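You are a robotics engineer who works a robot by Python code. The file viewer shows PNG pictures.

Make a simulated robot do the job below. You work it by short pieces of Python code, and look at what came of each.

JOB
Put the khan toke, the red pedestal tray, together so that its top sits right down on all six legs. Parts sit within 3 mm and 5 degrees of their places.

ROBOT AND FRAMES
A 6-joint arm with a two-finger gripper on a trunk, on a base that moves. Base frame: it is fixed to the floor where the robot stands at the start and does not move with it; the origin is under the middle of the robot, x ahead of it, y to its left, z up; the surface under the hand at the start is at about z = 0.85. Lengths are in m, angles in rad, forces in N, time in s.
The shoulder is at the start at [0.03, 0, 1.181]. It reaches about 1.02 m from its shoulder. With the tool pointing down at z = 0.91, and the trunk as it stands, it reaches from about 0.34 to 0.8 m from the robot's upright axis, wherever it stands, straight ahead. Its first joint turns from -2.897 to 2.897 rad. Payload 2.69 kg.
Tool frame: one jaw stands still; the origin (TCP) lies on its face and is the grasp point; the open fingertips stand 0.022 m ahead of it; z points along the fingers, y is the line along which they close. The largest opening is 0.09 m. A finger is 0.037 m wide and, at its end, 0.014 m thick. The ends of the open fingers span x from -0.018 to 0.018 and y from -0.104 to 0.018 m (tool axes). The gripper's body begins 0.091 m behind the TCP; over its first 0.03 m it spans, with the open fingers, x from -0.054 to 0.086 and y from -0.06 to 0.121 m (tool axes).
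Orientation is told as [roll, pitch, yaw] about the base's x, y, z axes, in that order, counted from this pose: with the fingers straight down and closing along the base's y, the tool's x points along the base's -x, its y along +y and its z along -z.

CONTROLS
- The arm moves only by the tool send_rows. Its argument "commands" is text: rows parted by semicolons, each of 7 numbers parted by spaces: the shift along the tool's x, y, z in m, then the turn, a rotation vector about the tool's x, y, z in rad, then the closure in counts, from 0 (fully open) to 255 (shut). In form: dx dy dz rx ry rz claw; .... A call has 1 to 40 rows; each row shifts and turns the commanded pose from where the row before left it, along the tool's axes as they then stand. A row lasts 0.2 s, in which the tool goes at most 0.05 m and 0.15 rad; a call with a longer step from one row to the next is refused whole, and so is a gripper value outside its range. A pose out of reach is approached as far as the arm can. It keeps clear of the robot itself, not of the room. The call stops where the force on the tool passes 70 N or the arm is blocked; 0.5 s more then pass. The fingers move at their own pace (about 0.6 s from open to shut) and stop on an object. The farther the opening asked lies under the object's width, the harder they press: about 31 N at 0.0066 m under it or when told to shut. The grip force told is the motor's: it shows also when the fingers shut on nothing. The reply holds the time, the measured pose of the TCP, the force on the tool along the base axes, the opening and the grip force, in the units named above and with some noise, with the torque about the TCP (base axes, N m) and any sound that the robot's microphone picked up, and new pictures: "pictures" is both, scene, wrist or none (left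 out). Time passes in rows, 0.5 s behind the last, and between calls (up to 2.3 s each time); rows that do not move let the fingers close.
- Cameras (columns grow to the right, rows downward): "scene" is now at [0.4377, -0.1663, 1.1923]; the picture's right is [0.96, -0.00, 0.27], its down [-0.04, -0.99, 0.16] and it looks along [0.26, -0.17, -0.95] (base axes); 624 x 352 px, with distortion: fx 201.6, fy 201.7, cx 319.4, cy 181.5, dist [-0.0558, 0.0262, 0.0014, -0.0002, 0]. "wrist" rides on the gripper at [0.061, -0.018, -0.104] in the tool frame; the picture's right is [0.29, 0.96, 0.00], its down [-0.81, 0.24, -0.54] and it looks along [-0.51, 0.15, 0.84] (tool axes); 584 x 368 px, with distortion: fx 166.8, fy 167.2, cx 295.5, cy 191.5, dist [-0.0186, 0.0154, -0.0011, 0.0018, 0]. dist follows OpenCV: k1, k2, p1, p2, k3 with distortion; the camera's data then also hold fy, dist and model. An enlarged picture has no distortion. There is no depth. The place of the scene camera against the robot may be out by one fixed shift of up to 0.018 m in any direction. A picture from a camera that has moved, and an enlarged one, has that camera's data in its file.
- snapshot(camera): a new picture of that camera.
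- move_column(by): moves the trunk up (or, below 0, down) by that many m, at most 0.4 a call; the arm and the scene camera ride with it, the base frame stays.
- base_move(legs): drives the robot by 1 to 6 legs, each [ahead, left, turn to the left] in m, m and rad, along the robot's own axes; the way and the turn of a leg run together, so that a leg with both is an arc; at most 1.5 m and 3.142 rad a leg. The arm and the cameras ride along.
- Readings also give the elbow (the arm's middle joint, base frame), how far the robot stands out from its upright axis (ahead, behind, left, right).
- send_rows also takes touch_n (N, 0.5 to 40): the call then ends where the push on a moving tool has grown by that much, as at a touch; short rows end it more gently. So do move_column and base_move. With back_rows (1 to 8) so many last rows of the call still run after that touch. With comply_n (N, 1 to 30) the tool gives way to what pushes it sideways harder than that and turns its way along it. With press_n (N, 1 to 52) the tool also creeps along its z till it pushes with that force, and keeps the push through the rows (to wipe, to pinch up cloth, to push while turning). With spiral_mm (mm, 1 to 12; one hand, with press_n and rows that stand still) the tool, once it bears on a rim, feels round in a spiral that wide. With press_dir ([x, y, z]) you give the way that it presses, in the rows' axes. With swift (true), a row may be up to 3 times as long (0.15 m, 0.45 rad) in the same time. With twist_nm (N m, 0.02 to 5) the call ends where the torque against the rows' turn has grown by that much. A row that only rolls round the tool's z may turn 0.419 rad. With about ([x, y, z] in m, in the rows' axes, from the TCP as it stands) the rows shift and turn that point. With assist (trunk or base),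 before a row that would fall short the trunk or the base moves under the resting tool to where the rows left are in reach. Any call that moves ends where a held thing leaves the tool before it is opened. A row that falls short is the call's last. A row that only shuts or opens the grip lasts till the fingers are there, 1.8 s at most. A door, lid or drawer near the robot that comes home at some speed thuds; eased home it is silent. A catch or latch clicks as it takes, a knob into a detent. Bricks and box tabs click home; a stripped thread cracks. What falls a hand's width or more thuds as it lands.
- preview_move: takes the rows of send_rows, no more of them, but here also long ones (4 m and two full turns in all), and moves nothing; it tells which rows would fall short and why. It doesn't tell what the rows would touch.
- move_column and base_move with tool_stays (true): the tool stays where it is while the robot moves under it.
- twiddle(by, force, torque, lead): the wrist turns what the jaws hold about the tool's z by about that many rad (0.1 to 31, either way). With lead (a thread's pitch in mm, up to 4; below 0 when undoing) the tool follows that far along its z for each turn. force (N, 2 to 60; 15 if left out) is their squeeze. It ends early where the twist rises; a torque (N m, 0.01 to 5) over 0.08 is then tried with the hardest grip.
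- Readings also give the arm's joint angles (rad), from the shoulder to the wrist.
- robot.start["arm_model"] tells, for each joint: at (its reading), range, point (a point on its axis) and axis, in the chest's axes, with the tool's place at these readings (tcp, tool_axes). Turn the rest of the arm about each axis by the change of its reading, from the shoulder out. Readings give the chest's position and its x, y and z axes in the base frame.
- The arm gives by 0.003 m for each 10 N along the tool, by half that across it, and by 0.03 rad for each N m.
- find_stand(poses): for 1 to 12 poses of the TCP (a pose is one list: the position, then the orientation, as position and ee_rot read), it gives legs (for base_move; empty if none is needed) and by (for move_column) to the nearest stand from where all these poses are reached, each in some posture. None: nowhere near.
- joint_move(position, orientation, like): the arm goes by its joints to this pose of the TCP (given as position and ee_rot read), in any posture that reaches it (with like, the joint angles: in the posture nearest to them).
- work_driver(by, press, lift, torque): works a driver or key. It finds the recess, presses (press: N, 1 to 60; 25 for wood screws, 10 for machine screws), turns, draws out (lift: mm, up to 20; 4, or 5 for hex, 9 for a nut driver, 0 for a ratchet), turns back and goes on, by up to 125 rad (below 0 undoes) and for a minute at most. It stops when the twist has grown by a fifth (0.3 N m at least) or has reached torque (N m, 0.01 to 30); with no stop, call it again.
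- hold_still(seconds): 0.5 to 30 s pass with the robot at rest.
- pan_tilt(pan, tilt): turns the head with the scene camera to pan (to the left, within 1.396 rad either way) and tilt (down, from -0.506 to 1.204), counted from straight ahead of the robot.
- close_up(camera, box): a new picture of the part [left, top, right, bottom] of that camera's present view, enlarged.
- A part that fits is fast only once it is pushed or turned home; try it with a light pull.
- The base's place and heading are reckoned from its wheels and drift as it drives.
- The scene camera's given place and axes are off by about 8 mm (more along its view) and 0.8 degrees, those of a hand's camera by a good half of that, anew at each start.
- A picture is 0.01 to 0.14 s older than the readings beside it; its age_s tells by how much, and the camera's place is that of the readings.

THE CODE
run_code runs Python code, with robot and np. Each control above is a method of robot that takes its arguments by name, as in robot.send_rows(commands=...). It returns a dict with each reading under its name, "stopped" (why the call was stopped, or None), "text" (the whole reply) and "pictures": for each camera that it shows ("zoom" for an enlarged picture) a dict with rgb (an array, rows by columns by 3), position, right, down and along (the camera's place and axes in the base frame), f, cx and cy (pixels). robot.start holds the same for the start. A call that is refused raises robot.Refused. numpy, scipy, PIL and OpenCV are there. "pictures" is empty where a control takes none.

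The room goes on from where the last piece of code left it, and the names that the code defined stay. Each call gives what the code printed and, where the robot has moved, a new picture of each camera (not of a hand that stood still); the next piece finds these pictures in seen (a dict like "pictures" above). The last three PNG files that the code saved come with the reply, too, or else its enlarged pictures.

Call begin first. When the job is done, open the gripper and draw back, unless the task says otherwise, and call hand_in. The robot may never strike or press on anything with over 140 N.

Request:
begin()

```text
The code runs in /workdir/runs/start0.
t: 0.0
position: [0.4055, -0.2611, 1.1457]
ee_rot: [0.003, 0.001, 0.0]
wrist_force: [-0.2, -0.1, -0.4]
moment: [0.01, 0.0, -0.02]
opening: 0.0898
finger_force: 0.1
joint angles: [0.609, 0.216, 0.0, 1.969, 0.0, 0.955, -0.609]
elbow: [0.1353, -0.0725, 1.5701]
trunk travel left (down, up): [-0.25, 0.29]
robot x, y, heading: [0.0033, 0.0002, 0.006]
stands out: [0.471, 0.27, 0.27, 0.368]
chest position: [0.002, -0.0014, 1.1815]
chest axes: [[1.0, 0.0, -0.002], [0.0, 1.0, 0.0012], [0.002, -0.0012, 1.0]]
head pan, tilt: [-0.272, 0.168]
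at 0 s; pictures: scene, wrist
```

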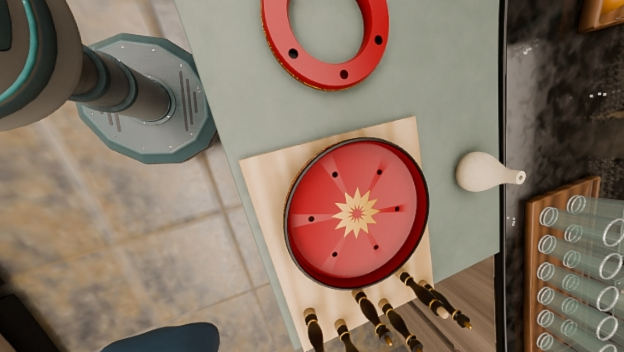

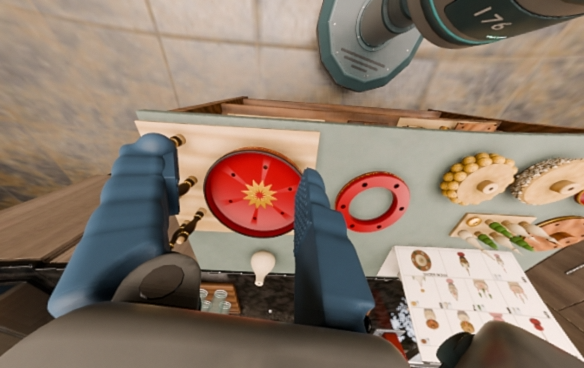

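```python
import json
print({k:(v if k not in('pictures',) else None) for k,v in robot.start.items()})
for k,p in robot.start['pictures'].items():
    print(k,{a:b for a,b in p.items() if a!='rgb'})
r=robot.close_up(camera='scene',box=[230,100,490,352])
r=robot.close_up(camera='scene',box=[230,0,420,110])
r=robot.close_up(camera='wrist',box=[380,230,584,368])
```

```text
{'stopped': None, 'text': 't: 0.0\nposition: [0.4055, -0.2611, 1.1457]\nee_rot: [0.003, 0.001, 0.0]\nwrist_force: [-0.2, -0.1, -0.4]\nmoment: [0.01, 0.0, -0.02]\nopening: 0.0898\nfinger_force: 0.1\njoint angles: [0.609, 0.216, 0.0, 1.969, 0.0, 0.955, -0.609]\nelbow: [0.1353, -0.0725, 1.5701]\ntrunk travel left (down, up): [-0.25, 0.29]\nrobot x, y, heading: [0.0033, 0.0002, 0.006]\nstands out: [0.471, 0.27, 0.27, 0.368]\nchest position: [0.002, -0.0014, 1.1815]\nchest axes: [[1.0, 0.0, -0.002], [0.0, 1.0, 0.0012], [0.002, -0.0012, 1.0]]\nhead pan, tilt: [-0.272, 0.168]', 't': 0.0, 'position': [0.4055, -0.2611, 1.1457], 'ee_rot': [0.003, 0.001, 0.0], 'wrist_force': [-0.2, -0.1, -0.4], 'moment': [0.01, 0.0, -0.02], 'opening': 0.0898, 'finger_force': 0.1, 'joint angles': [0.609, 0.216, 0.0, 1.969, 0.0, 0.955, -0.609], 'elbow': [0.1353, -0.0725, 1.5701], 'trunk travel left (down, up)': [-0.25, 0.29], 'robot x, y, heading': [0.0033, 0.0002, 0.006], 'stands out': [0.471, 0.27, 0.27, 0.368], 'chest position': [0.002, -0.0014, 1.1815], 'chest axes': [[1.0, 0.0, -0.002], [0.0, 1.0, 0.0012], [0.002, -0.0012, 1.0]], 'head pan, tilt': [-0.272, 0.168], 'pictures': None, 'arm_model': {'at': [0.60895, 0.21607, 0.0, 1.96943, 0.00052, 0.95539, -0.60929], 'range': [[-2.86234, 2.86234], [-1.46608, 2.05949], [0.0, 0.0], [0.03491, 2.56563], [-2.86234, 2.86234], [-2.00713, 2.00713], [-3.00197, 3.00197]], 'point': [[0.0279, 0.0012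, -0.1724], [0.0276, 0.0014, 0.0007], [0.0487, -0.0134, 0.1196], [0.1298, -0.07, 0.3887], [0.2289, -0.139, 0.3522], [0.3998, -0.2582, 0.2059], [0.4, -0.2583, 0.1359]], 'axis': [[0.002, -0.0012, -1.0], [0.5719, 0.8203, 0.0002], [0.0, 0.0, 0.0], [0.5719, 0.8203, 0.0002], [0.6714, -0.468, -0.5747], [0.5722, 0.8201, 0.0006], [0.0029, -0.0013, -1.0]], 'slides': [False, False, False, False, False, False, False], 'tcp': [0.4005, -0.2585, -0.0321], 'tool_axes': [[-1.0, -0.0001, -0.0029], [-0.0001, 1.0, -0.0013], [0.0029, -0.0013, -1.0]]}}
scene {'position': array([ 0.4377, -0.1663,  1.1923]), 'right': array([ 9.635e-01, -2.000e-04,  2.678e-01]), 'down': array([-0.0446, -0.9862,  0.1597]), 'along': array([ 0.264 , -0.1658, -0.9502]), 'f': 201.6, 'cx': 319.4, 'cy': 181.5, 'fy': 201.7, 'dist': array([-0.0558,  0.0262,  0.0014, -0.0002,  0.    ]), 'model': 'radial', 'age_s': 0.051}
wrist {'position': array([ 0.3447, -0.2789,  1.2485]), 'right': array([-0.2884,  0.9575,  0.0025]), 'down': array([0.8088, 0.2422, 0.5359]), 'along': array([ 0.5126,  0.1565, -0.8443]), 'f': 166.8, 'cx': 295.5, 'cy': 191.5, 'fy': 167.2, 'dist': array([-0.0186,  0.0154, -0.0011,  0.0018,  0.    ]), 'model': 'radial', 'age_s': 0.049}
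at 0 s; pictures: 002_zoom.png, 003_zoom.png, 004_zoom.png
```

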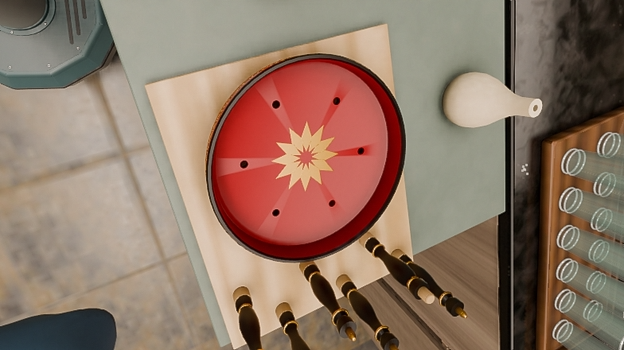

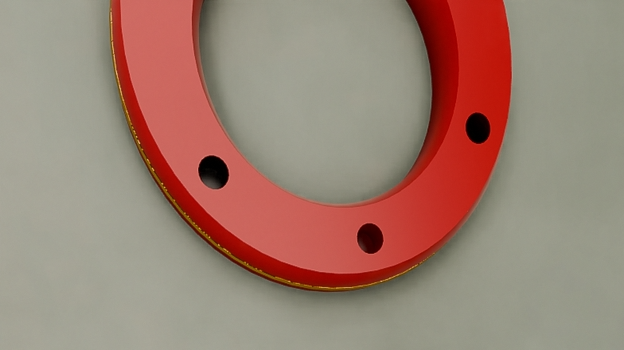

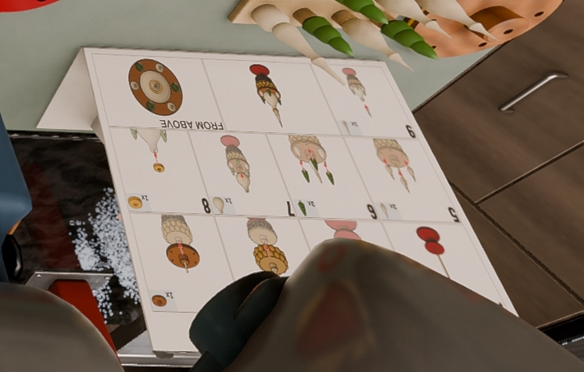

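```python
import cv2, os
from PIL import Image
from scipy.spatial.transform import Rotation as Rot
def save(img,name,scale=1):
    im=Image.fromarray(np.asarray(img).astype(np.uint8))
    if scale!=1: im=im.resize((int(im.width*scale),int(im.height*scale)),Image.LANCZOS)
    im.save(name)
def Kd(p):
    K=np.array([[p['f'],0,p['cx']],[0,p.get('fy',p['f']),p['cy']],[0,0,1.]])
    d=np.array(p.get('dist',np.zeros(5)),float) if p.get('dist') is not None else np.zeros(5)
    return K,d
def Rc(p):
    M=np.array([p['right'],p['down'],p['along']]).T
    U,_,V=np.linalg.svd(M); return U@V
def ray(p,u,v):
    K,d=Kd(p)
    n=cv2.undistortPointsIter(np.array([[[u,v]]],float),K,d,None,None,(3,100,1e-9))[0,0]
    w=Rc(p)@np.array([n[0],n[1],1.]); return np.array(p['position']),w/np.linalg.norm(w)
def hit(p,u,v,z):
    o,w=ray(p,u,v); return o+w*(z-o[2])/w[2]
def proj(p,X):
    X=np.atleast_2d(np.array(X,float)); K,d=Kd(p)
    Xc=(X-np.array(p['position']))@Rc(p)
    return cv2.projectPoints(Xc,np.zeros(3),np.zeros(3),K,d)[0][:,0]
def tri(obs):
    A=np.zeros((3,3));b=np.zeros(3);rs=[]
    for p,u,v in obs:
        o,w=ray(p,u,v);M=np.eye(3)-np.outer(w,w);A+=M;b+=M@o;rs.append((o,M))
    X=np.linalg.solve(A,b)
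    return X,[round(float(np.linalg.norm(M@(X-o))*1000),2) for o,M in rs]
r=robot.close_up(camera='scene',box=[290,250,480,352]); print({a:b for a,b in r['pictures']['zoom'].items() if a!='rgb'})
r=robot.close_up(camera='wrist',box=[130,110,330,260])
r=robot.close_up(camera='wrist',box=[320,150,430,250])
s=robot.start['pictures']['scene']
for n,(u,v) in dict(tray=(356,213),ring=(325,25),vase=(480,172),c1=(240,160),c2=(415,117)).items(): print(n,hit(s,u,v,0.86))
```

```text
{'position': array([ 0.4377, -0.1663,  1.1923]), 'right': array([ 9.635e-01, -2.000e-04,  2.678e-01]), 'down': array([-0.0446, -0.9862,  0.1597]), 'along': array([ 0.264 , -0.1658, -0.9502]), 'f': 643.7, 'cx': 96.0, 'cy': -214.0, 'age_s': 0.051}
tray [ 0.60166998 -0.28770482  0.86      ]
ring [0.53933779 0.02676319 0.86      ]
vase [ 0.9118808  -0.21905824  0.86      ]
c1 [ 0.40242238 -0.18468981  0.86      ]
c2 [ 0.72067554 -0.1071525   0.86      ]
at 0 s; pictures: 005_zoom.png, 006_zoom.png, 007_zoom.png
```

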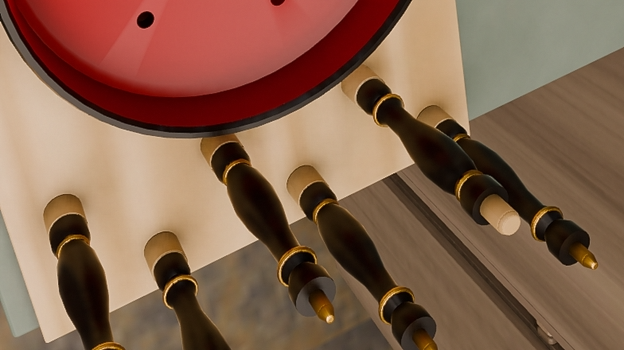

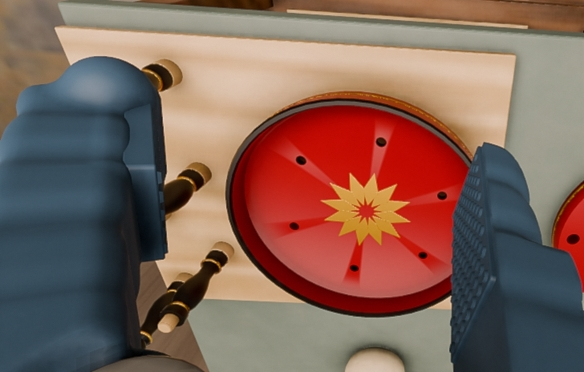

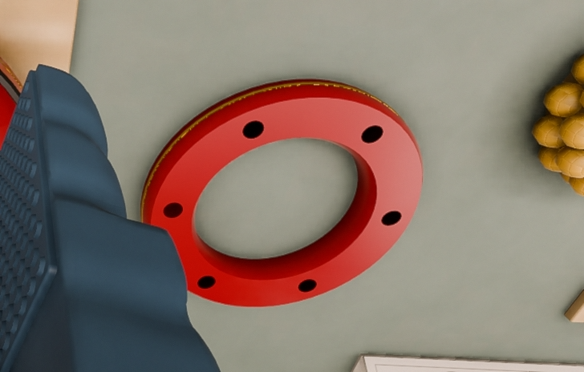

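```python
R0=np.diag([-1.,1,-1])
def RM(rpy): return Rot.from_euler('xyz',rpy).as_matrix()@R0
def RPY(R): return Rot.from_matrix(R@R0.T).as_euler('xyz')
ST={'r':robot.start,'g':0}
def upd(r):
    if 'position' in r: ST['r']=r
    return r
def pose():
    r=ST['r']; return np.array(r['position']),RM(r['ee_rot'])
def brief(r=None):
    r=r or ST['r']
    print('t',r['t'],'pos',r['position'],'rot',r['ee_rot'],'F',r['wrist_force'],'M',r['moment'],'open',r['opening'],'ff',r['finger_force'],'q',r['joint angles'],'STOP',r['stopped'], [ (k,r[k]) for k in r if 'sound' in k or 'heard' in k])
def mkrows(p0,Ra,p1,Rb,g,step=0.03,rstep=0.12,n=None):
    rv=Rot.from_matrix(Ra.T@Rb).as_rotvec()
    d=np.array(p1)-p0
    if n is None: n=max(1,int(np.ceil(max(np.linalg.norm(d)/step,np.linalg.norm(rv)/rstep))))
    rows=[];R=Ra.copy()
    for i in range(n):
        rows.append(list(R.T@d/n)+list(rv/n)+[g]); R=R@Rot.from_rotvec(rv/n).as_matrix()
    return rows
def txt(rows): return '; '.join(' '.join('%.6f'%x for x in r[:6])+' %d'%r[6] for r in rows)
def send(rows,**kw):
    kw.setdefault('pictures','none')
    r=robot.send_rows(commands=txt(rows),**kw); return upd(r)
def goto(p=None,R=None,g=None,step=0.03,rstep=0.12,still=0,quiet=False,**kw):
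    p0,Ra=pose()
    if p is None:p=p0
    if R is None:R=Ra
    R=np.array(R,float)
    if R.shape==(3,):R=RM(R)
    if g is not None: ST['g']=g
    rows=mkrows(p0,Ra,p,R,ST['g'],step,rstep)+[[0]*6+[ST['g']]]*still
    for i in range(0,len(rows),40):
        r=send(rows[i:i+40],**kw)
        if r['stopped']: break
    if not quiet or r['stopped']: brief(r)
    return r
def prev(p,R):
    p0,Ra=pose();R=np.array(R,float)
    if R.shape==(3,):R=RM(R)
    r=robot.preview_move(commands=txt(mkrows(p0,Ra,p,R,ST['g'],0.05,0.15)));print(r['text']);return r
def snap(c='wrist'):
    r=robot.snapshot(camera=c); return r['pictures'][c]
def zoom(c,box):
    return robot.close_up(camera=c,box=[int(b) for b in box])['pictures']['zoom']
prev([0.47,-0.42,1.16],[0,0,0])
r=goto([0.47,-0.42,1.16],[0,0,0]); print(r['text'])
```

```text
every row is in reach
t 2.5 pos [0.4675, -0.4192, 1.1624] rot [0.003, 0.001, 0.0] F [0.0, -0.4, 0.7] M [-0.02, -0.02, -0.04] open 0.0898 ff 0.1 q [0.764, 0.538, 0.0, 1.426, 0.0, 1.176, -0.764] STOP None []
t: 2.5
position: [0.4675, -0.4192, 1.1624]
ee_rot: [0.003, 0.001, 0.0]
wrist_force: [0.0, -0.4, 0.7]
moment: [-0.02, -0.02, -0.04]
opening: 0.0898
finger_force: 0.1
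joint angles: [0.764, 0.538, 0.0, 1.426, 0.0, 1.176, -0.764]
elbow: [0.2061, -0.1659, 1.5082]
joints allow a turn about the tool's z of: [3.665, -2.094]
trunk travel left (down, up): [-0.25, 0.29]
robot x, y, heading: [0.0033, 0.0002, 0.006]
stands out: [0.534, 0.27, 0.27, 0.527]
chest position: [0.0029, -0.0023, 1.1802]
chest axes: [[1.0, 0.0, -0.0025], [0.0, 1.0, 0.002], [0.0025, -0.002, 1.0]]
head pan, tilt: [-0.272, 0.168]
at 2 s; pictures: scene, wrist
```

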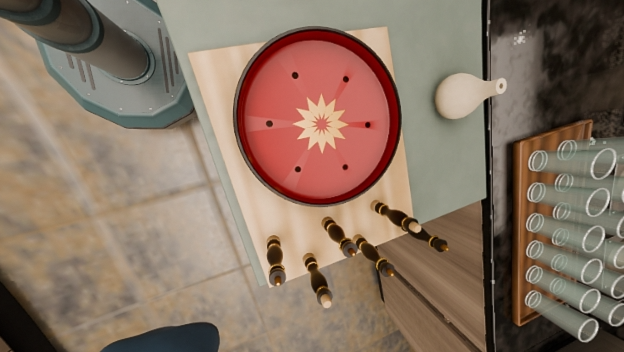

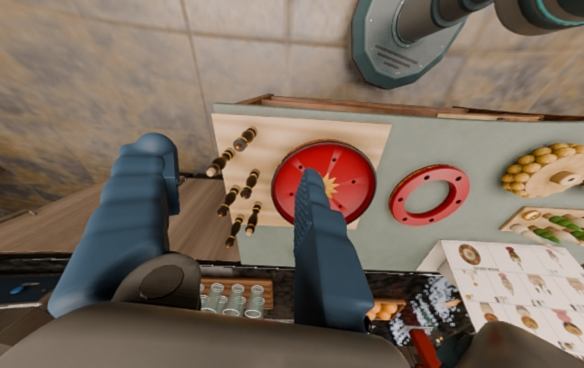

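```python
p0,Ra=pose()
for k,p in seen.items():
    print(k,p['position'],Ra.T@(p['position']-p0),(Ra.T@Rc(p)).T.round(3))
V1=dict(seen)
z1=zoom('scene',[250,185,470,320]); z2=zoom('wrist',[180,110,320,260])
save(z1['rgb'],'a.png',2);save(z2['rgb'],'b.png',2)
```

```text
scene [ 0.5003 -0.3249  1.2083] [-0.03275408  0.09443737 -0.04564967] [[-0.964  0.    -0.268]
 [ 0.045 -0.986 -0.162]
 [-0.264 -0.168  0.95 ]]
wrist [ 0.407  -0.438   1.2654] [ 0.06060297 -0.0184911  -0.10299539] [[ 0.289  0.957 -0.   ]
 [-0.809  0.244 -0.535]
 [-0.512  0.155  0.845]]
at 2 s; pictures: a.png, b.png
```

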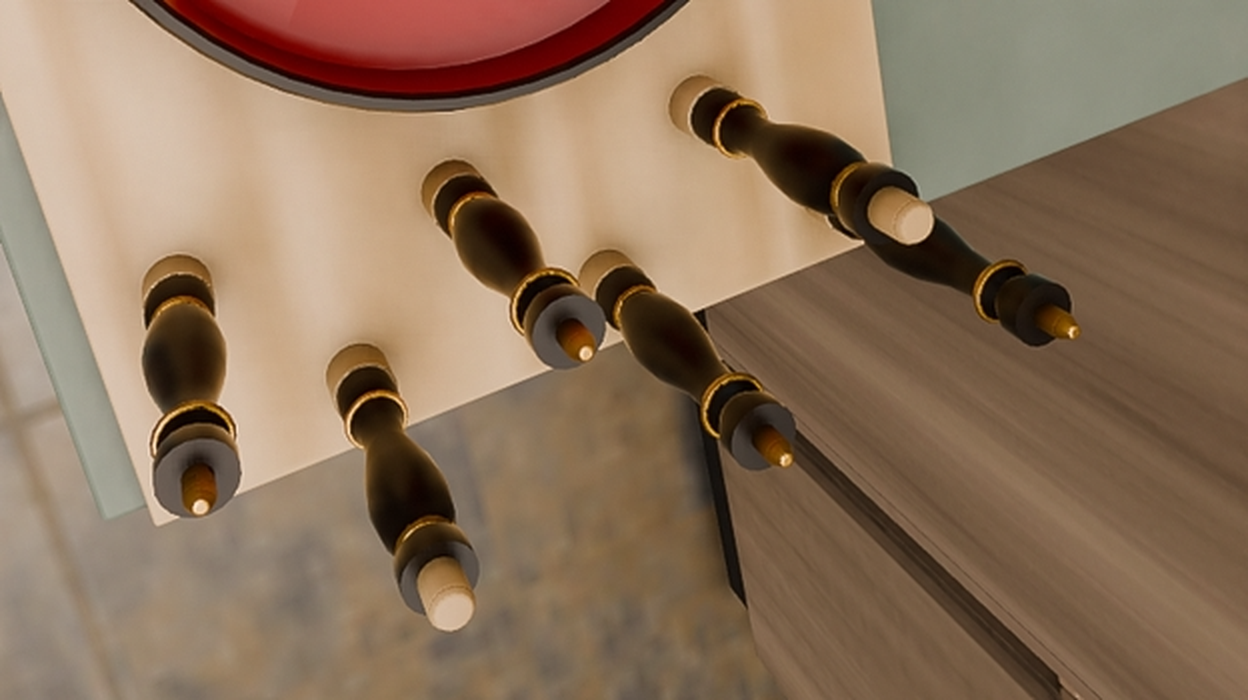

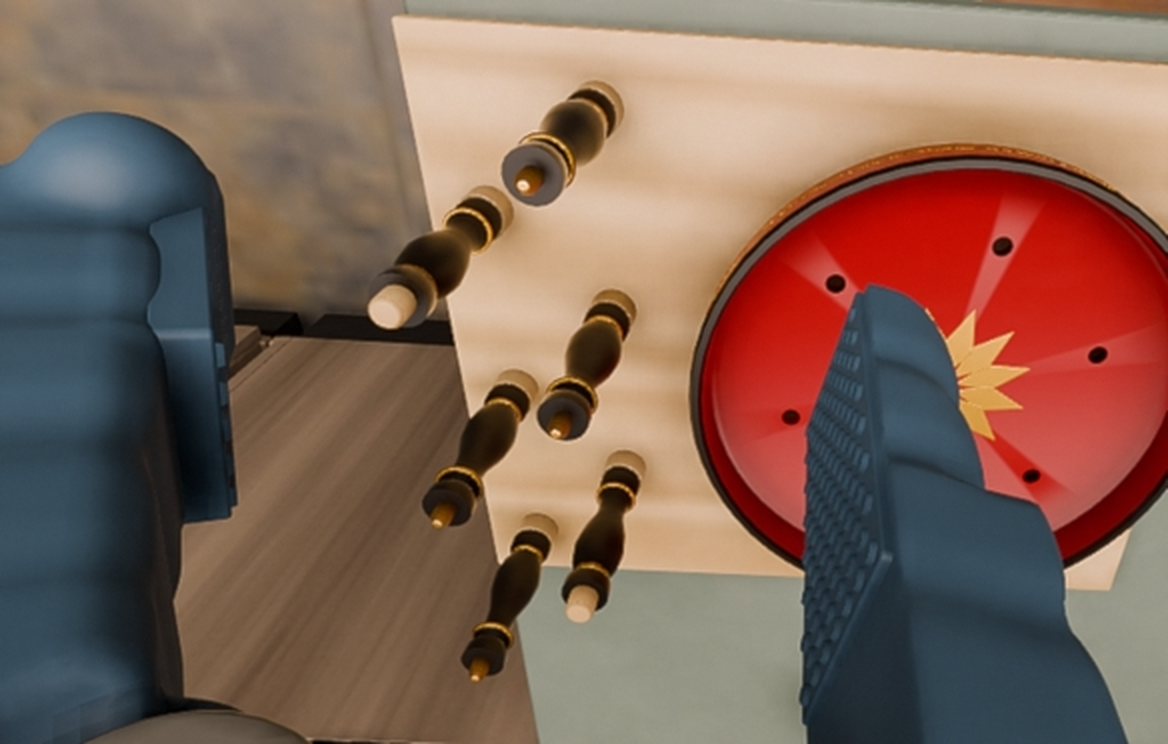

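```python
import time
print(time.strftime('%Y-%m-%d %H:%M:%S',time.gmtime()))
ims=[]
for g in (90,170,210,255):
    ST['g']=g
    r=send([[0]*6+[g]]*3,pictures='both'); brief(r); ims.append(r['pictures']['wrist']['rgb'])
save(np.vstack([np.hstack(ims[:2]),np.hstack(ims[2:])]),'a.png',1.3)
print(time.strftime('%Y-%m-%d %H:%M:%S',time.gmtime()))
```

```text
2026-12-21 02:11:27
t 3.5 pos [0.4678, -0.4191, 1.162] rot [-0.004, 0.003, 0.0] F [0.3, -0.1, -0.1] M [0.0, -0.03, 0.03] open 0.0583 ff 0.1 q [0.763, 0.536, 0.0, 1.431, -0.007, 1.169, -0.759] STOP None []
t 4.5 pos [0.468, -0.4194, 1.1624] rot [-0.004, 0.003, 0.0] F [0.3, 0.3, 0.5] M [-0.01, -0.01, 0.0] open 0.0298 ff 0.0 q [0.763, 0.538, 0.0, 1.428, -0.007, 1.173, -0.759] STOP None []
t 5.5 pos [0.468, -0.4196, 1.1619] rot [-0.004, -0.004, -0.001] F [0.2, -0.1, -0.2] M [-0.01, 0.02, 0.0] open 0.016 ff 0.0 q [0.764, 0.536, 0.0, 1.433, 0.0, 1.166, -0.764] STOP None []
t 6.5 pos [0.4673, -0.4188, 1.1624] rot [-0.004, -0.002, -0.001] F [-0.2, 0.9, -0.7] M [-0.03, 0.03, 0.01] open 0.0 ff 23.8 q [0.764, 0.532, 0.0, 1.435, 0.0, 1.168, -0.764] STOP None []
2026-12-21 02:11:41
at 6 s; pictures: scene, wrist, a.png
```

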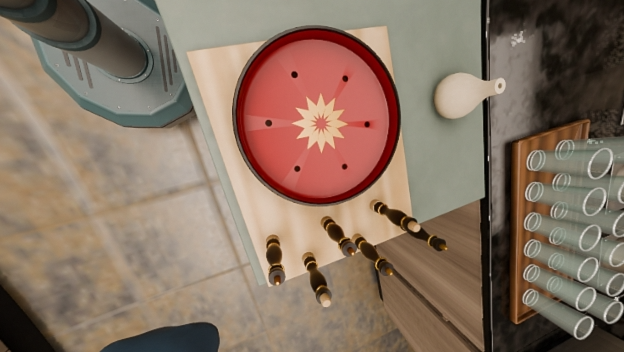

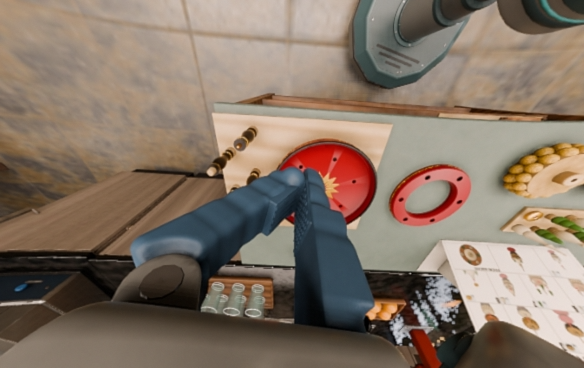

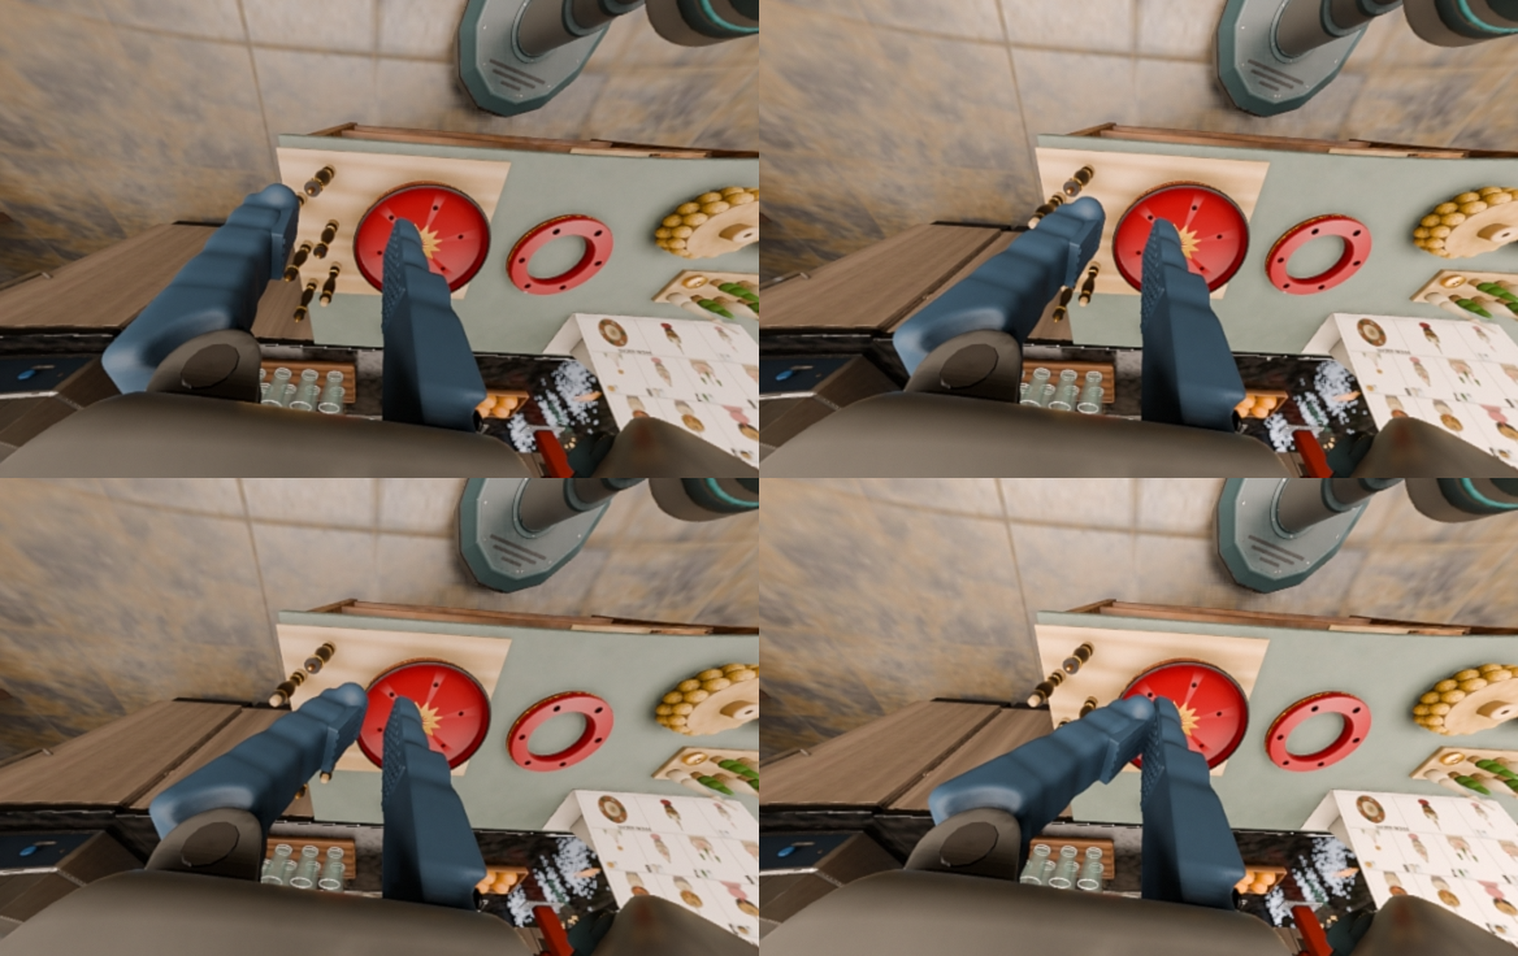

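```python
ims=[];JZ={}
for g in (255,215,190,165,120,0):
    ST['g']=g
    r=send([[0]*6+[g]]*3); 
    z=zoom('wrist',[190,135,390,305] if g>100 else [90,110,390,305]); JZ[g]=(z,pose(),r['opening']); ims.append(z['rgb']); print(g,r['opening'],z['rgb'].shape)
save(np.vstack([np.hstack(ims[:2]),np.hstack(ims[2:4]),np.hstack(ims[4:])]),'a.png',1.3)
```

```text
255 0.0 (372, 584, 3)
215 0.014 (372, 584, 3)
190 0.0227 (372, 584, 3)
165 0.0319 (372, 584, 3)
120 0.048 (372, 584, 3)
0 0.0896 (372, 584, 3)
at 13 s; pictures: scene, wrist, a.png
```

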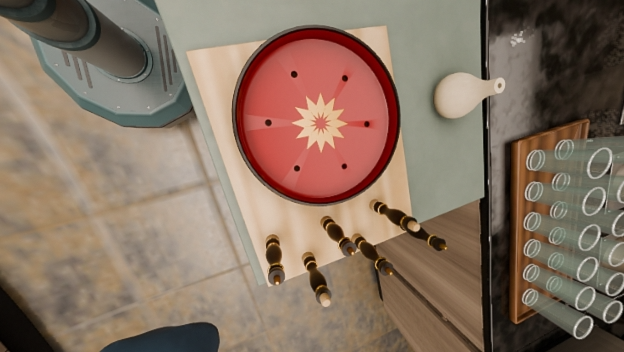

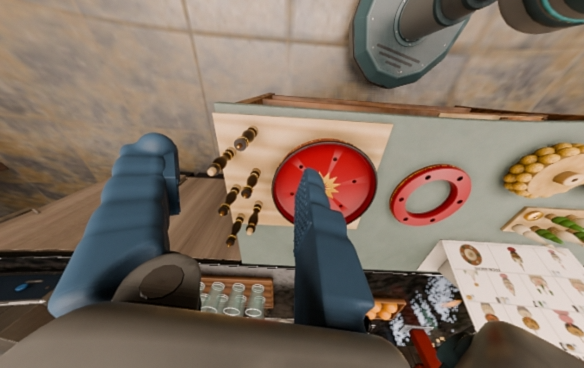

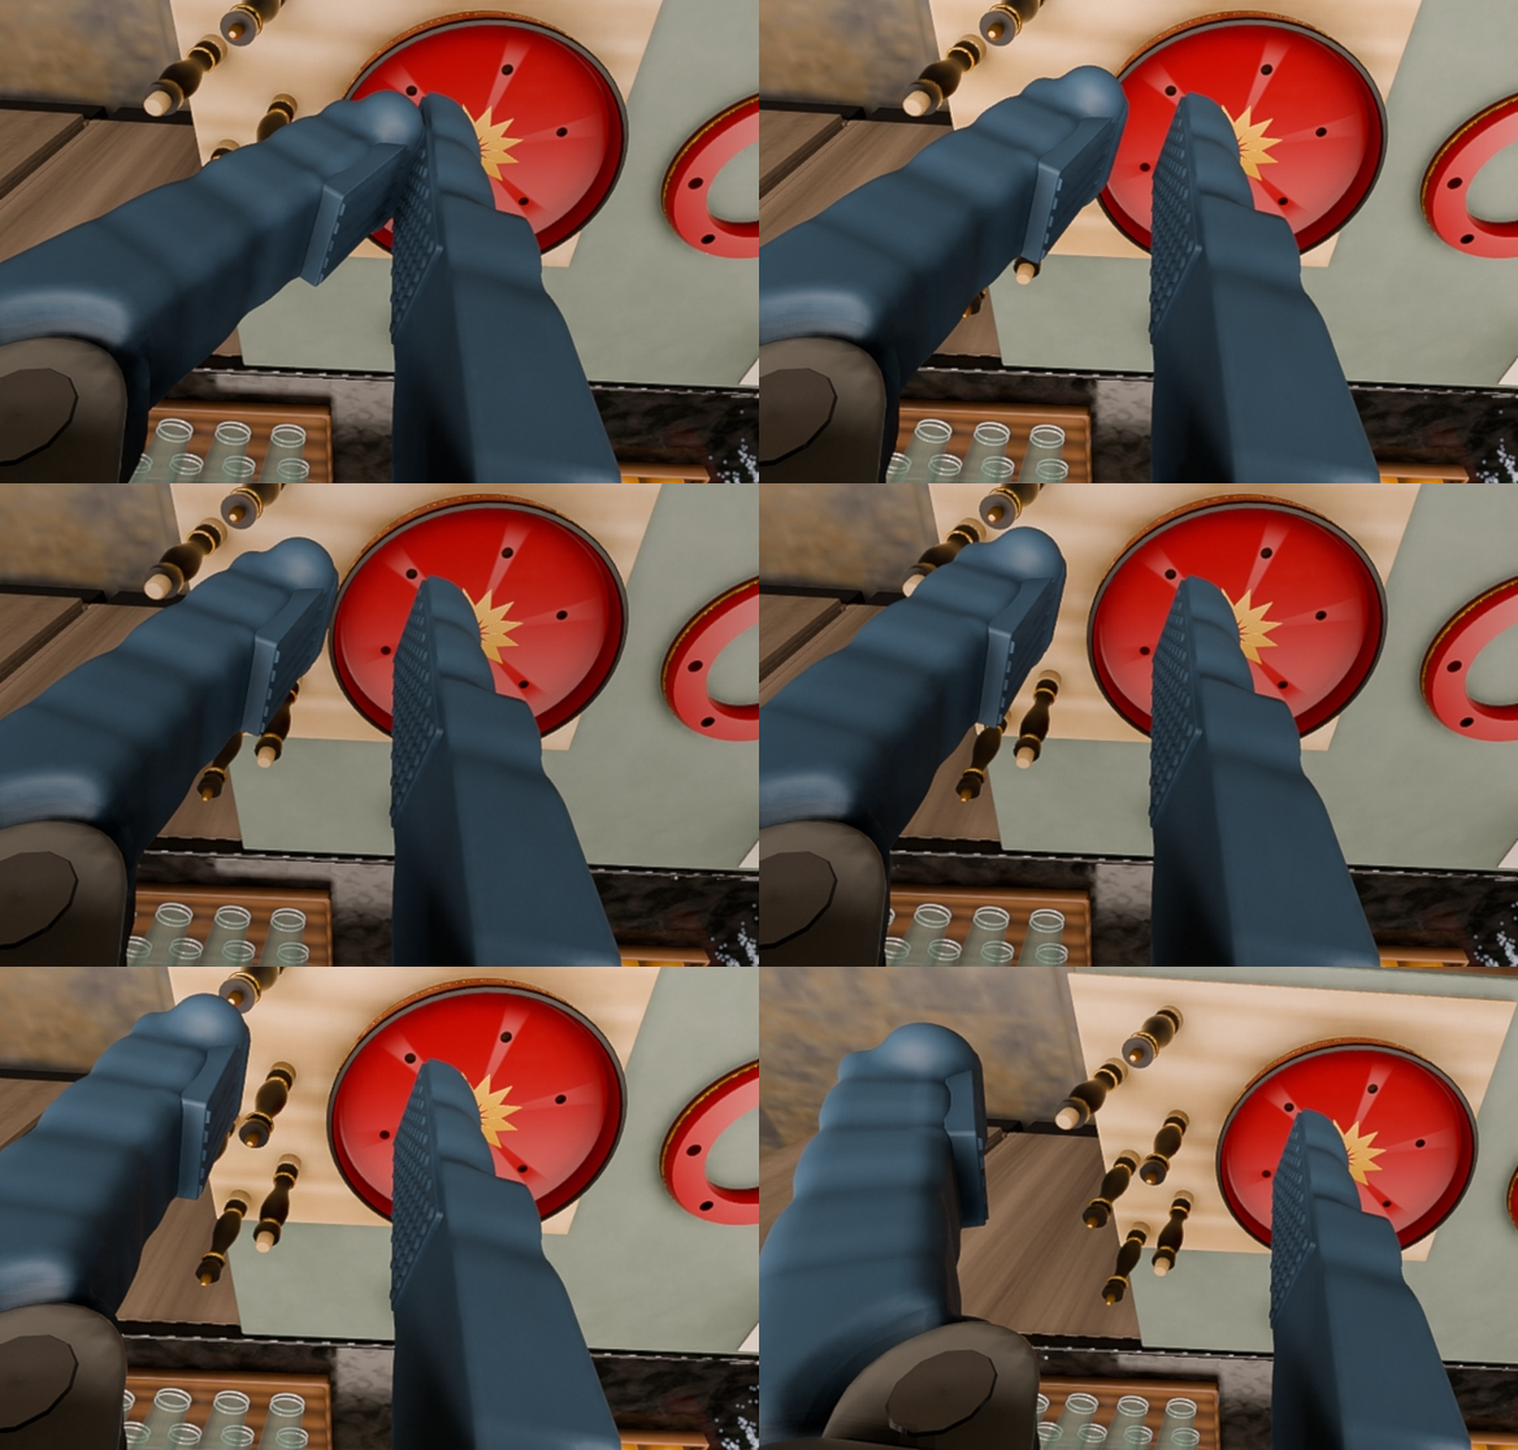

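```python
tipsS=dict(A=(200,507),B=(452,607),C=(586,353),D=(786,460),E=(912,222),F=(1073,331))
tipsW=dict(A=(523,186),B=(388,310),C=(556,433),D=(437,522),E=(579,610),F=(476,678))
for k in tipsS:
    print(k,tri([(z1,tipsS[k][0]/2-.25,tipsS[k][1]/2-.25),(z2,tipsW[k][0]/2-.25,tipsW[k][1]/2-.25)]))
s0=robot.start['pictures']['scene'];s1=V1['scene']
for a,b in [((335,174),(295,75)),((379,172),(346,79)),((397,208),(367,125)),((376,247),(345,167)),((334,254),(297,169)),((311,219),(269,123)),((415,117),(386,27)),((240,160),(188,54)),((521,177),(501,86))]:
    print(tri([(s0,*a),(s1,*b)]))
w0=robot.start['pictures']['wrist'];w1=V1['wrist']
print('ring',tri([(w0,372,202),(w1,429,195)]))
print('card',tri([(w0,395,246),(w1,440,240)]))
```

```text
A (array([ 0.51714234, -0.50410118,  0.97256528]), [9.09, 9.09])
B (array([ 0.58549764, -0.55241393,  0.96710309]), [7.74, 7.74])
C (array([ 0.62663512, -0.48169287,  0.9648369 ]), [8.23, 8.23])
D (array([ 0.69912314, -0.53127103,  0.95972988]), [7.06, 7.06])
E (array([ 0.74656313, -0.45894438,  0.95273602]), [7.0, 7.0])
F (array([ 0.82001313, -0.50774052,  0.95120278]), [5.93, 5.93])
(array([ 0.55336115, -0.21042967,  0.87345064]), [0.34, 0.34])
(array([ 0.63926131, -0.20939145,  0.87303072]), [0.64, 0.64])
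(array([ 0.6856138 , -0.28303226,  0.86765475]), [0.71, 0.71])
(array([ 0.64329881, -0.35917877,  0.86797846]), [0.45, 0.45])
(array([ 0.55523939, -0.36028206,  0.86837005]), [0.54, 0.54])
(array([ 0.51101175, -0.28582421,  0.87391396]), [0.37, 0.37])
(array([ 0.72264137, -0.10669552,  0.8580444 ]), [0.24, 0.24])
(array([ 0.39970121, -0.18589662,  0.85256082]), [2.07, 2.07])
(array([ 0.8974544 , -0.21791888,  0.94530129]), [0.55, 0.55])
ring (array([0.55152381, 0.01404942, 0.8611622 ]), [0.41, 0.41])
card (array([0.71303484, 0.21307369, 0.84287174]), [0.31, 0.31])
at 13 s; pictures: none, as the robot has not moved
```

```python
for i in range(4):
    r=robot.snapshot(camera='wrist'); p=r['pictures']['wrist']; print(r.get('t'),r.get('position'),r.get('ee_rot'),p['position'],p['along'],p['right'])
print(r['text'])
for i in range(4):
    r=upd(robot.hold_still(seconds=0.5)); p=snap('wrist'); print(r['t'],r['position'],r['ee_rot'],r['wrist_force'],p['position'],p['along'],p['right'])
```

```text
None None None [ 0.4069 -0.4375  1.2649] [ 0.517   0.1508 -0.8426] [-0.2872  0.9578 -0.0048]
None None None [ 0.4069 -0.4375  1.2649] [ 0.517   0.1508 -0.8426] [-0.2872  0.9578 -0.0048]
None None None [ 0.4069 -0.4375  1.2649] [ 0.517   0.1508 -0.8426] [-0.2872  0.9578 -0.0048]
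None None None [ 0.4069 -0.4375  1.2649] [ 0.517   0.1508 -0.8426] [-0.2872  0.9578 -0.0048]
taken
13.2 [0.4672, -0.4195, 1.1626] [-0.001, -0.002, 0.0] [-0.5, 0.0, -0.2] [ 0.4069 -0.4375  1.265 ] [ 0.517   0.1508 -0.8425] [-0.2872  0.9578 -0.0049]
13.7 [0.4672, -0.4195, 1.1626] [-0.001, -0.002, 0.0] [0.1, 0.6, -0.4] [ 0.4069 -0.4375  1.265 ] [ 0.517   0.1508 -0.8426] [-0.2872  0.9578 -0.0048]
14.2 [0.4672, -0.4195, 1.1626] [-0.001, -0.002, 0.0] [0.2, -0.2, 0.0] [ 0.4069 -0.4375  1.265 ] [ 0.517   0.1508 -0.8426] [-0.2872  0.9578 -0.0049]
14.8 [0.4672, -0.4195, 1.1626] [-0.001, -0.002, 0.0] [0.7, -0.5, 0.6] [ 0.4069 -0.4375  1.265 ] [ 0.517   0.1508 -0.8426] [-0.2872  0.9578 -0.0049]
at 15 s; pictures: scene, wrist
```

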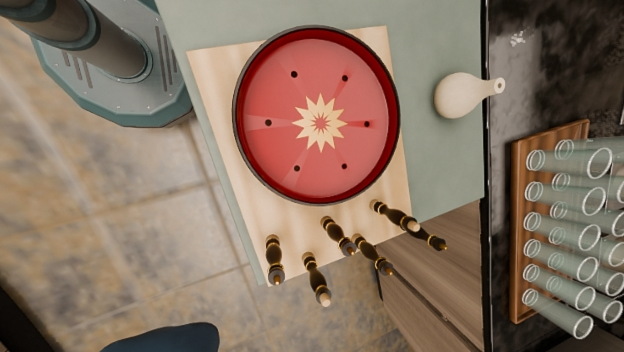

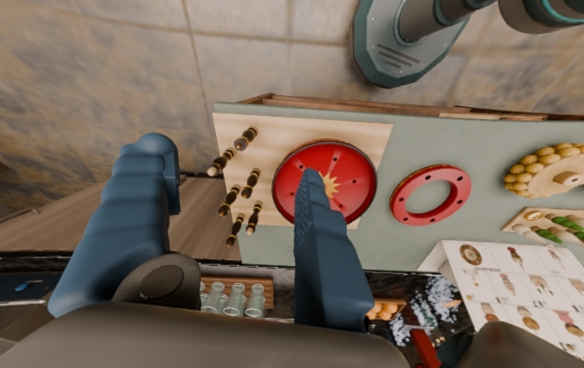

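```python
VIEWS=[]
def box_for(p,pts,m=8):
    pts=np.array(pts); 
    Xc=(pts-np.array(p['position']))@Rc(p)
    if (Xc[:,2]<0.02).any() or (np.abs(Xc[:,:2]/Xc[:,2:]).max()>2.6): return None
    uv=proj(p,pts); H,W=p['rgb'].shape[:2]
    l,t=uv.min(0)-m; r_,b=uv.max(0)+m
    l,t,r_,b=max(l,0),max(t,0),min(r_,W),min(b,H)
    if r_-l<25 or b-t<25: return None
    return [int(l),int(t),int(r_),int(b)]
def circ(c,r,n=12): return [np.array(c)+[r*np.cos(a),r*np.sin(a),0] for a in np.arange(n)*2*np.pi/n]
TG={'tray':circ([0.598,-0.285,0.87],0.105),'ring':circ([0.548,0.02,0.87],0.11)}
def capture(tg=None,cams=('scene','wrist')):
    tg=TG if tg is None else tg
    upd(robot.hold_still(seconds=0.5))
    v={'pose':pose(),'r':ST['r'],'full':{},'z':{}}
    for c in cams:
        p=snap(c); v['full'][c]=p
        for n,pts in tg.items():
            b=box_for(p,pts)
            if b: v['z'][(c,n)]=zoom(c,b)
    VIEWS.append(v); return v
def sheet(ims,name='a.png',cols=3,w=584,h=372):
    rows=[]
    ims=[cv2.resize(np.ascontiguousarray(i),(w,h),interpolation=cv2.INTER_AREA) if i.shape[:2]!=(h,w) else i for i in ims]
    while len(ims)%cols: ims.append(np.zeros((h,w,3),np.uint8))
    save(np.vstack([np.hstack(ims[i:i+cols]) for i in range(0,len(ims),cols)]),name)
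t0=time.time()
capture()
for p,o in [([0.55,-0.25,1.12],[0,0,0.6]),([0.52,-0.15,1.12],[0,0,0]),([0.55,-0.1,1.12],[0,0,-0.8]),([0.55,-0.12,1.12],[0,0,-1.57])]:
    r=goto(p,o); 
    if r['stopped']:break
    capture()
print(time.time()-t0)
sheet([z['rgb'] for v in VIEWS for z in v['z'].values()],cols=4,w=438,h=279)
```

```text
t 17.1 pos [0.5516, -0.2497, 1.1187] rot [-0.001, 0.001, 0.603] F [0.0, 0.4, 0.7] M [0.02, -0.02, -0.02] open 0.0896 ff 0.0 q [0.447, 0.508, 0.0, 1.599, -0.002, 1.03, -1.047] STOP None []
t 19.2 pos [0.5197, -0.1495, 1.1207] rot [-0.004, 0.002, 0.002] F [-0.2, -0.2, 1.2] M [0.03, -0.01, 0.01] open 0.0896 ff 0.0 q [0.293, 0.365, 0.0, 1.831, -0.005, 0.944, -0.293] STOP None []
t 21.6 pos [0.5503, -0.1007, 1.1176] rot [-0.005, 0.001, -0.801] F [-0.1, -0.8, 1.0] M [0.0, 0.01, 0.0] open 0.0896 ff 0.0 q [0.188, 0.405, 0.0, 1.77, -0.003, 0.967, 0.614] STOP None []
t 24.0 pos [0.5502, -0.1197, 1.1208] rot [0.007, 0.005, -1.574] F [-0.3, -0.1, -0.2] M [-0.03, -0.04, -0.02] open 0.0896 ff 0.0 q [0.229, 0.405, 0.0, 1.763, 0.009, 0.965, 1.34] STOP None []
41.61049485206604
at 24 s; pictures: scene, wrist, a.png
```

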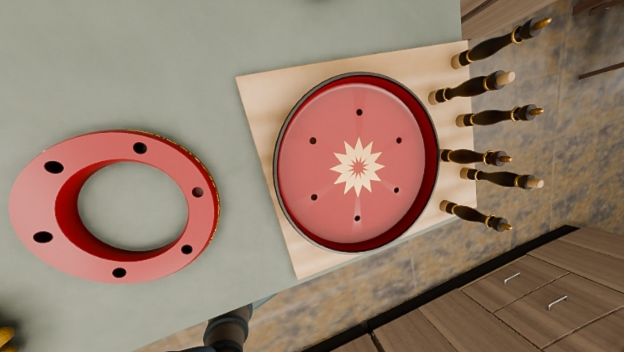

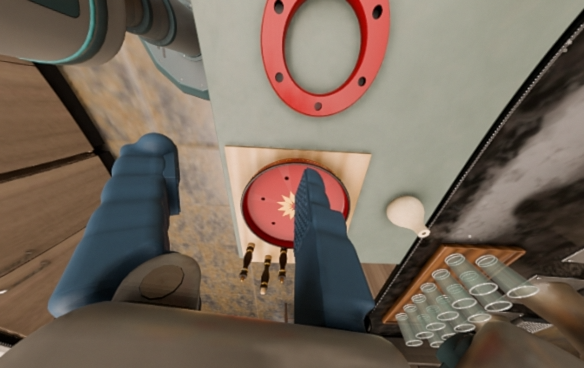

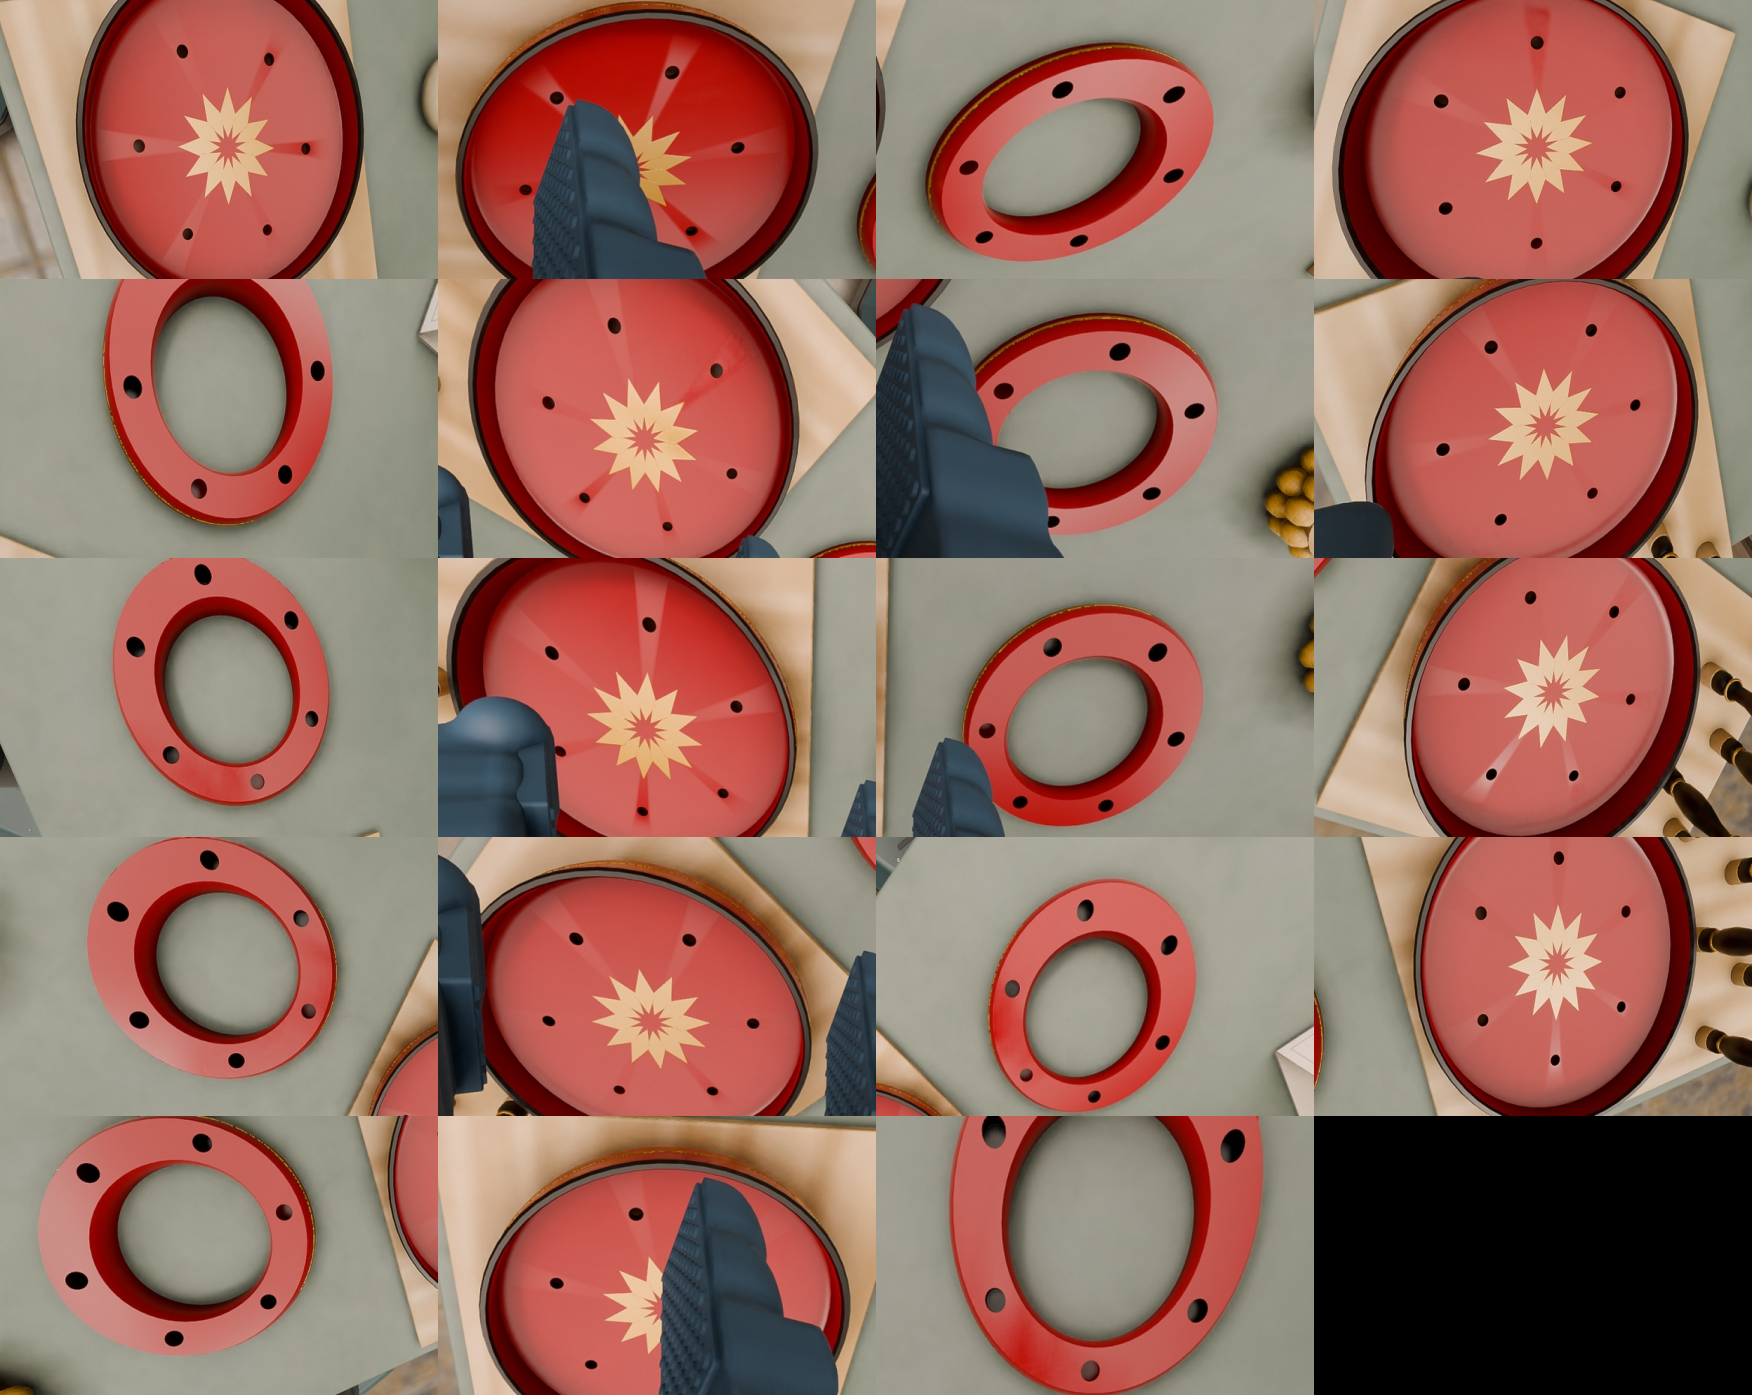

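```python
n0=len(VIEWS)
for p,o in [([0.55,-0.15,1.12],[0,0,-2.5]),([0.55,-0.15,1.12],[0.4,0,-1.2]),([0.52,-0.15,1.12],[0,-0.45,-0.5]),([0.5,-0.15,1.12],[-0.4,0,0]),([0.55,-0.2,1.12],[0,0.35,0.2]),([0.52,-0.15,1.12],[0,0,1.5]),([0.5,-0.2,1.12],[0.35,0,0.8])]:
    r=goto(p,o); 
    if r['stopped']:break
    capture()
sheet([z['rgb'] for v in VIEWS[n0:] for z in v['z'].values()],cols=5,w=350,h=223)
```

```text
t 26.5 pos [0.5494, -0.1494, 1.1192] rot [-0.003, -0.005, -2.501] F [0.2, 0.1, -0.3] M [0.04, -0.02, 0.01] open 0.0896 ff 0.0 q [0.279, 0.428, 0.0, 1.73, -0.003, 0.986, 2.222] STOP None []
t 29.9 pos [0.551, -0.1504, 1.1204] rot [0.401, 0.0, -1.201] F [-0.2, 0.1, -0.1] M [0.0, -0.01, 0.01] open 0.0896 ff 0.1 q [0.403, 0.304, 0.0, 1.981, 0.492, 0.618, 0.428] STOP None []
t 32.4 pos [0.5189, -0.1499, 1.1191] rot [0.001, -0.455, -0.494] F [-0.7, -0.1, 0.2] M [-0.02, -0.01, 0.01] open 0.0896 ff 0.1 q [0.25, 0.188, 0.0, 2.169, -0.311, 0.353, 0.513] STOP None []
t 34.6 pos [0.5006, -0.1499, 1.1205] rot [-0.403, 0.001, -0.006] F [0.6, -0.8, -0.2] M [0.01, -0.03, 0.0] open 0.0896 ff 0.1 q [0.119, 0.311, 0.0, 1.969, -0.529, 0.883, 0.229] STOP None []
t 36.6 pos [0.5483, -0.2006, 1.1199] rot [0.008, 0.35, 0.206] F [-0.3, 0.3, -0.2] M [-0.03, -0.01, -0.03] open 0.0896 ff 0.1 q [0.3, 0.63, 0.0, 1.424, -0.162, 1.398, -0.45] STOP None []
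t 39.8 pos [0.5206, -0.1499, 1.1202] rot [0.006, 0.006, 1.507] F [-0.3, 0.7, 0.1] M [0.02, 0.0, 0.03] open 0.0896 ff 0.0 q [0.293, 0.368, 0.0, 1.822, -0.007, 0.955, -1.794] STOP None []
t 42.2 pos [0.5009, -0.2008, 1.1194] rot [0.354, -0.007, 0.799] F [0.1, -0.1, 0.0] M [0.01, 0.0, -0.03] open 0.0896 ff 0.1 q [0.456, 0.546, 0.0, 1.578, 0.117, 1.353, -1.3] STOP None []
at 43 s; pictures: scene, wrist, a.png
```

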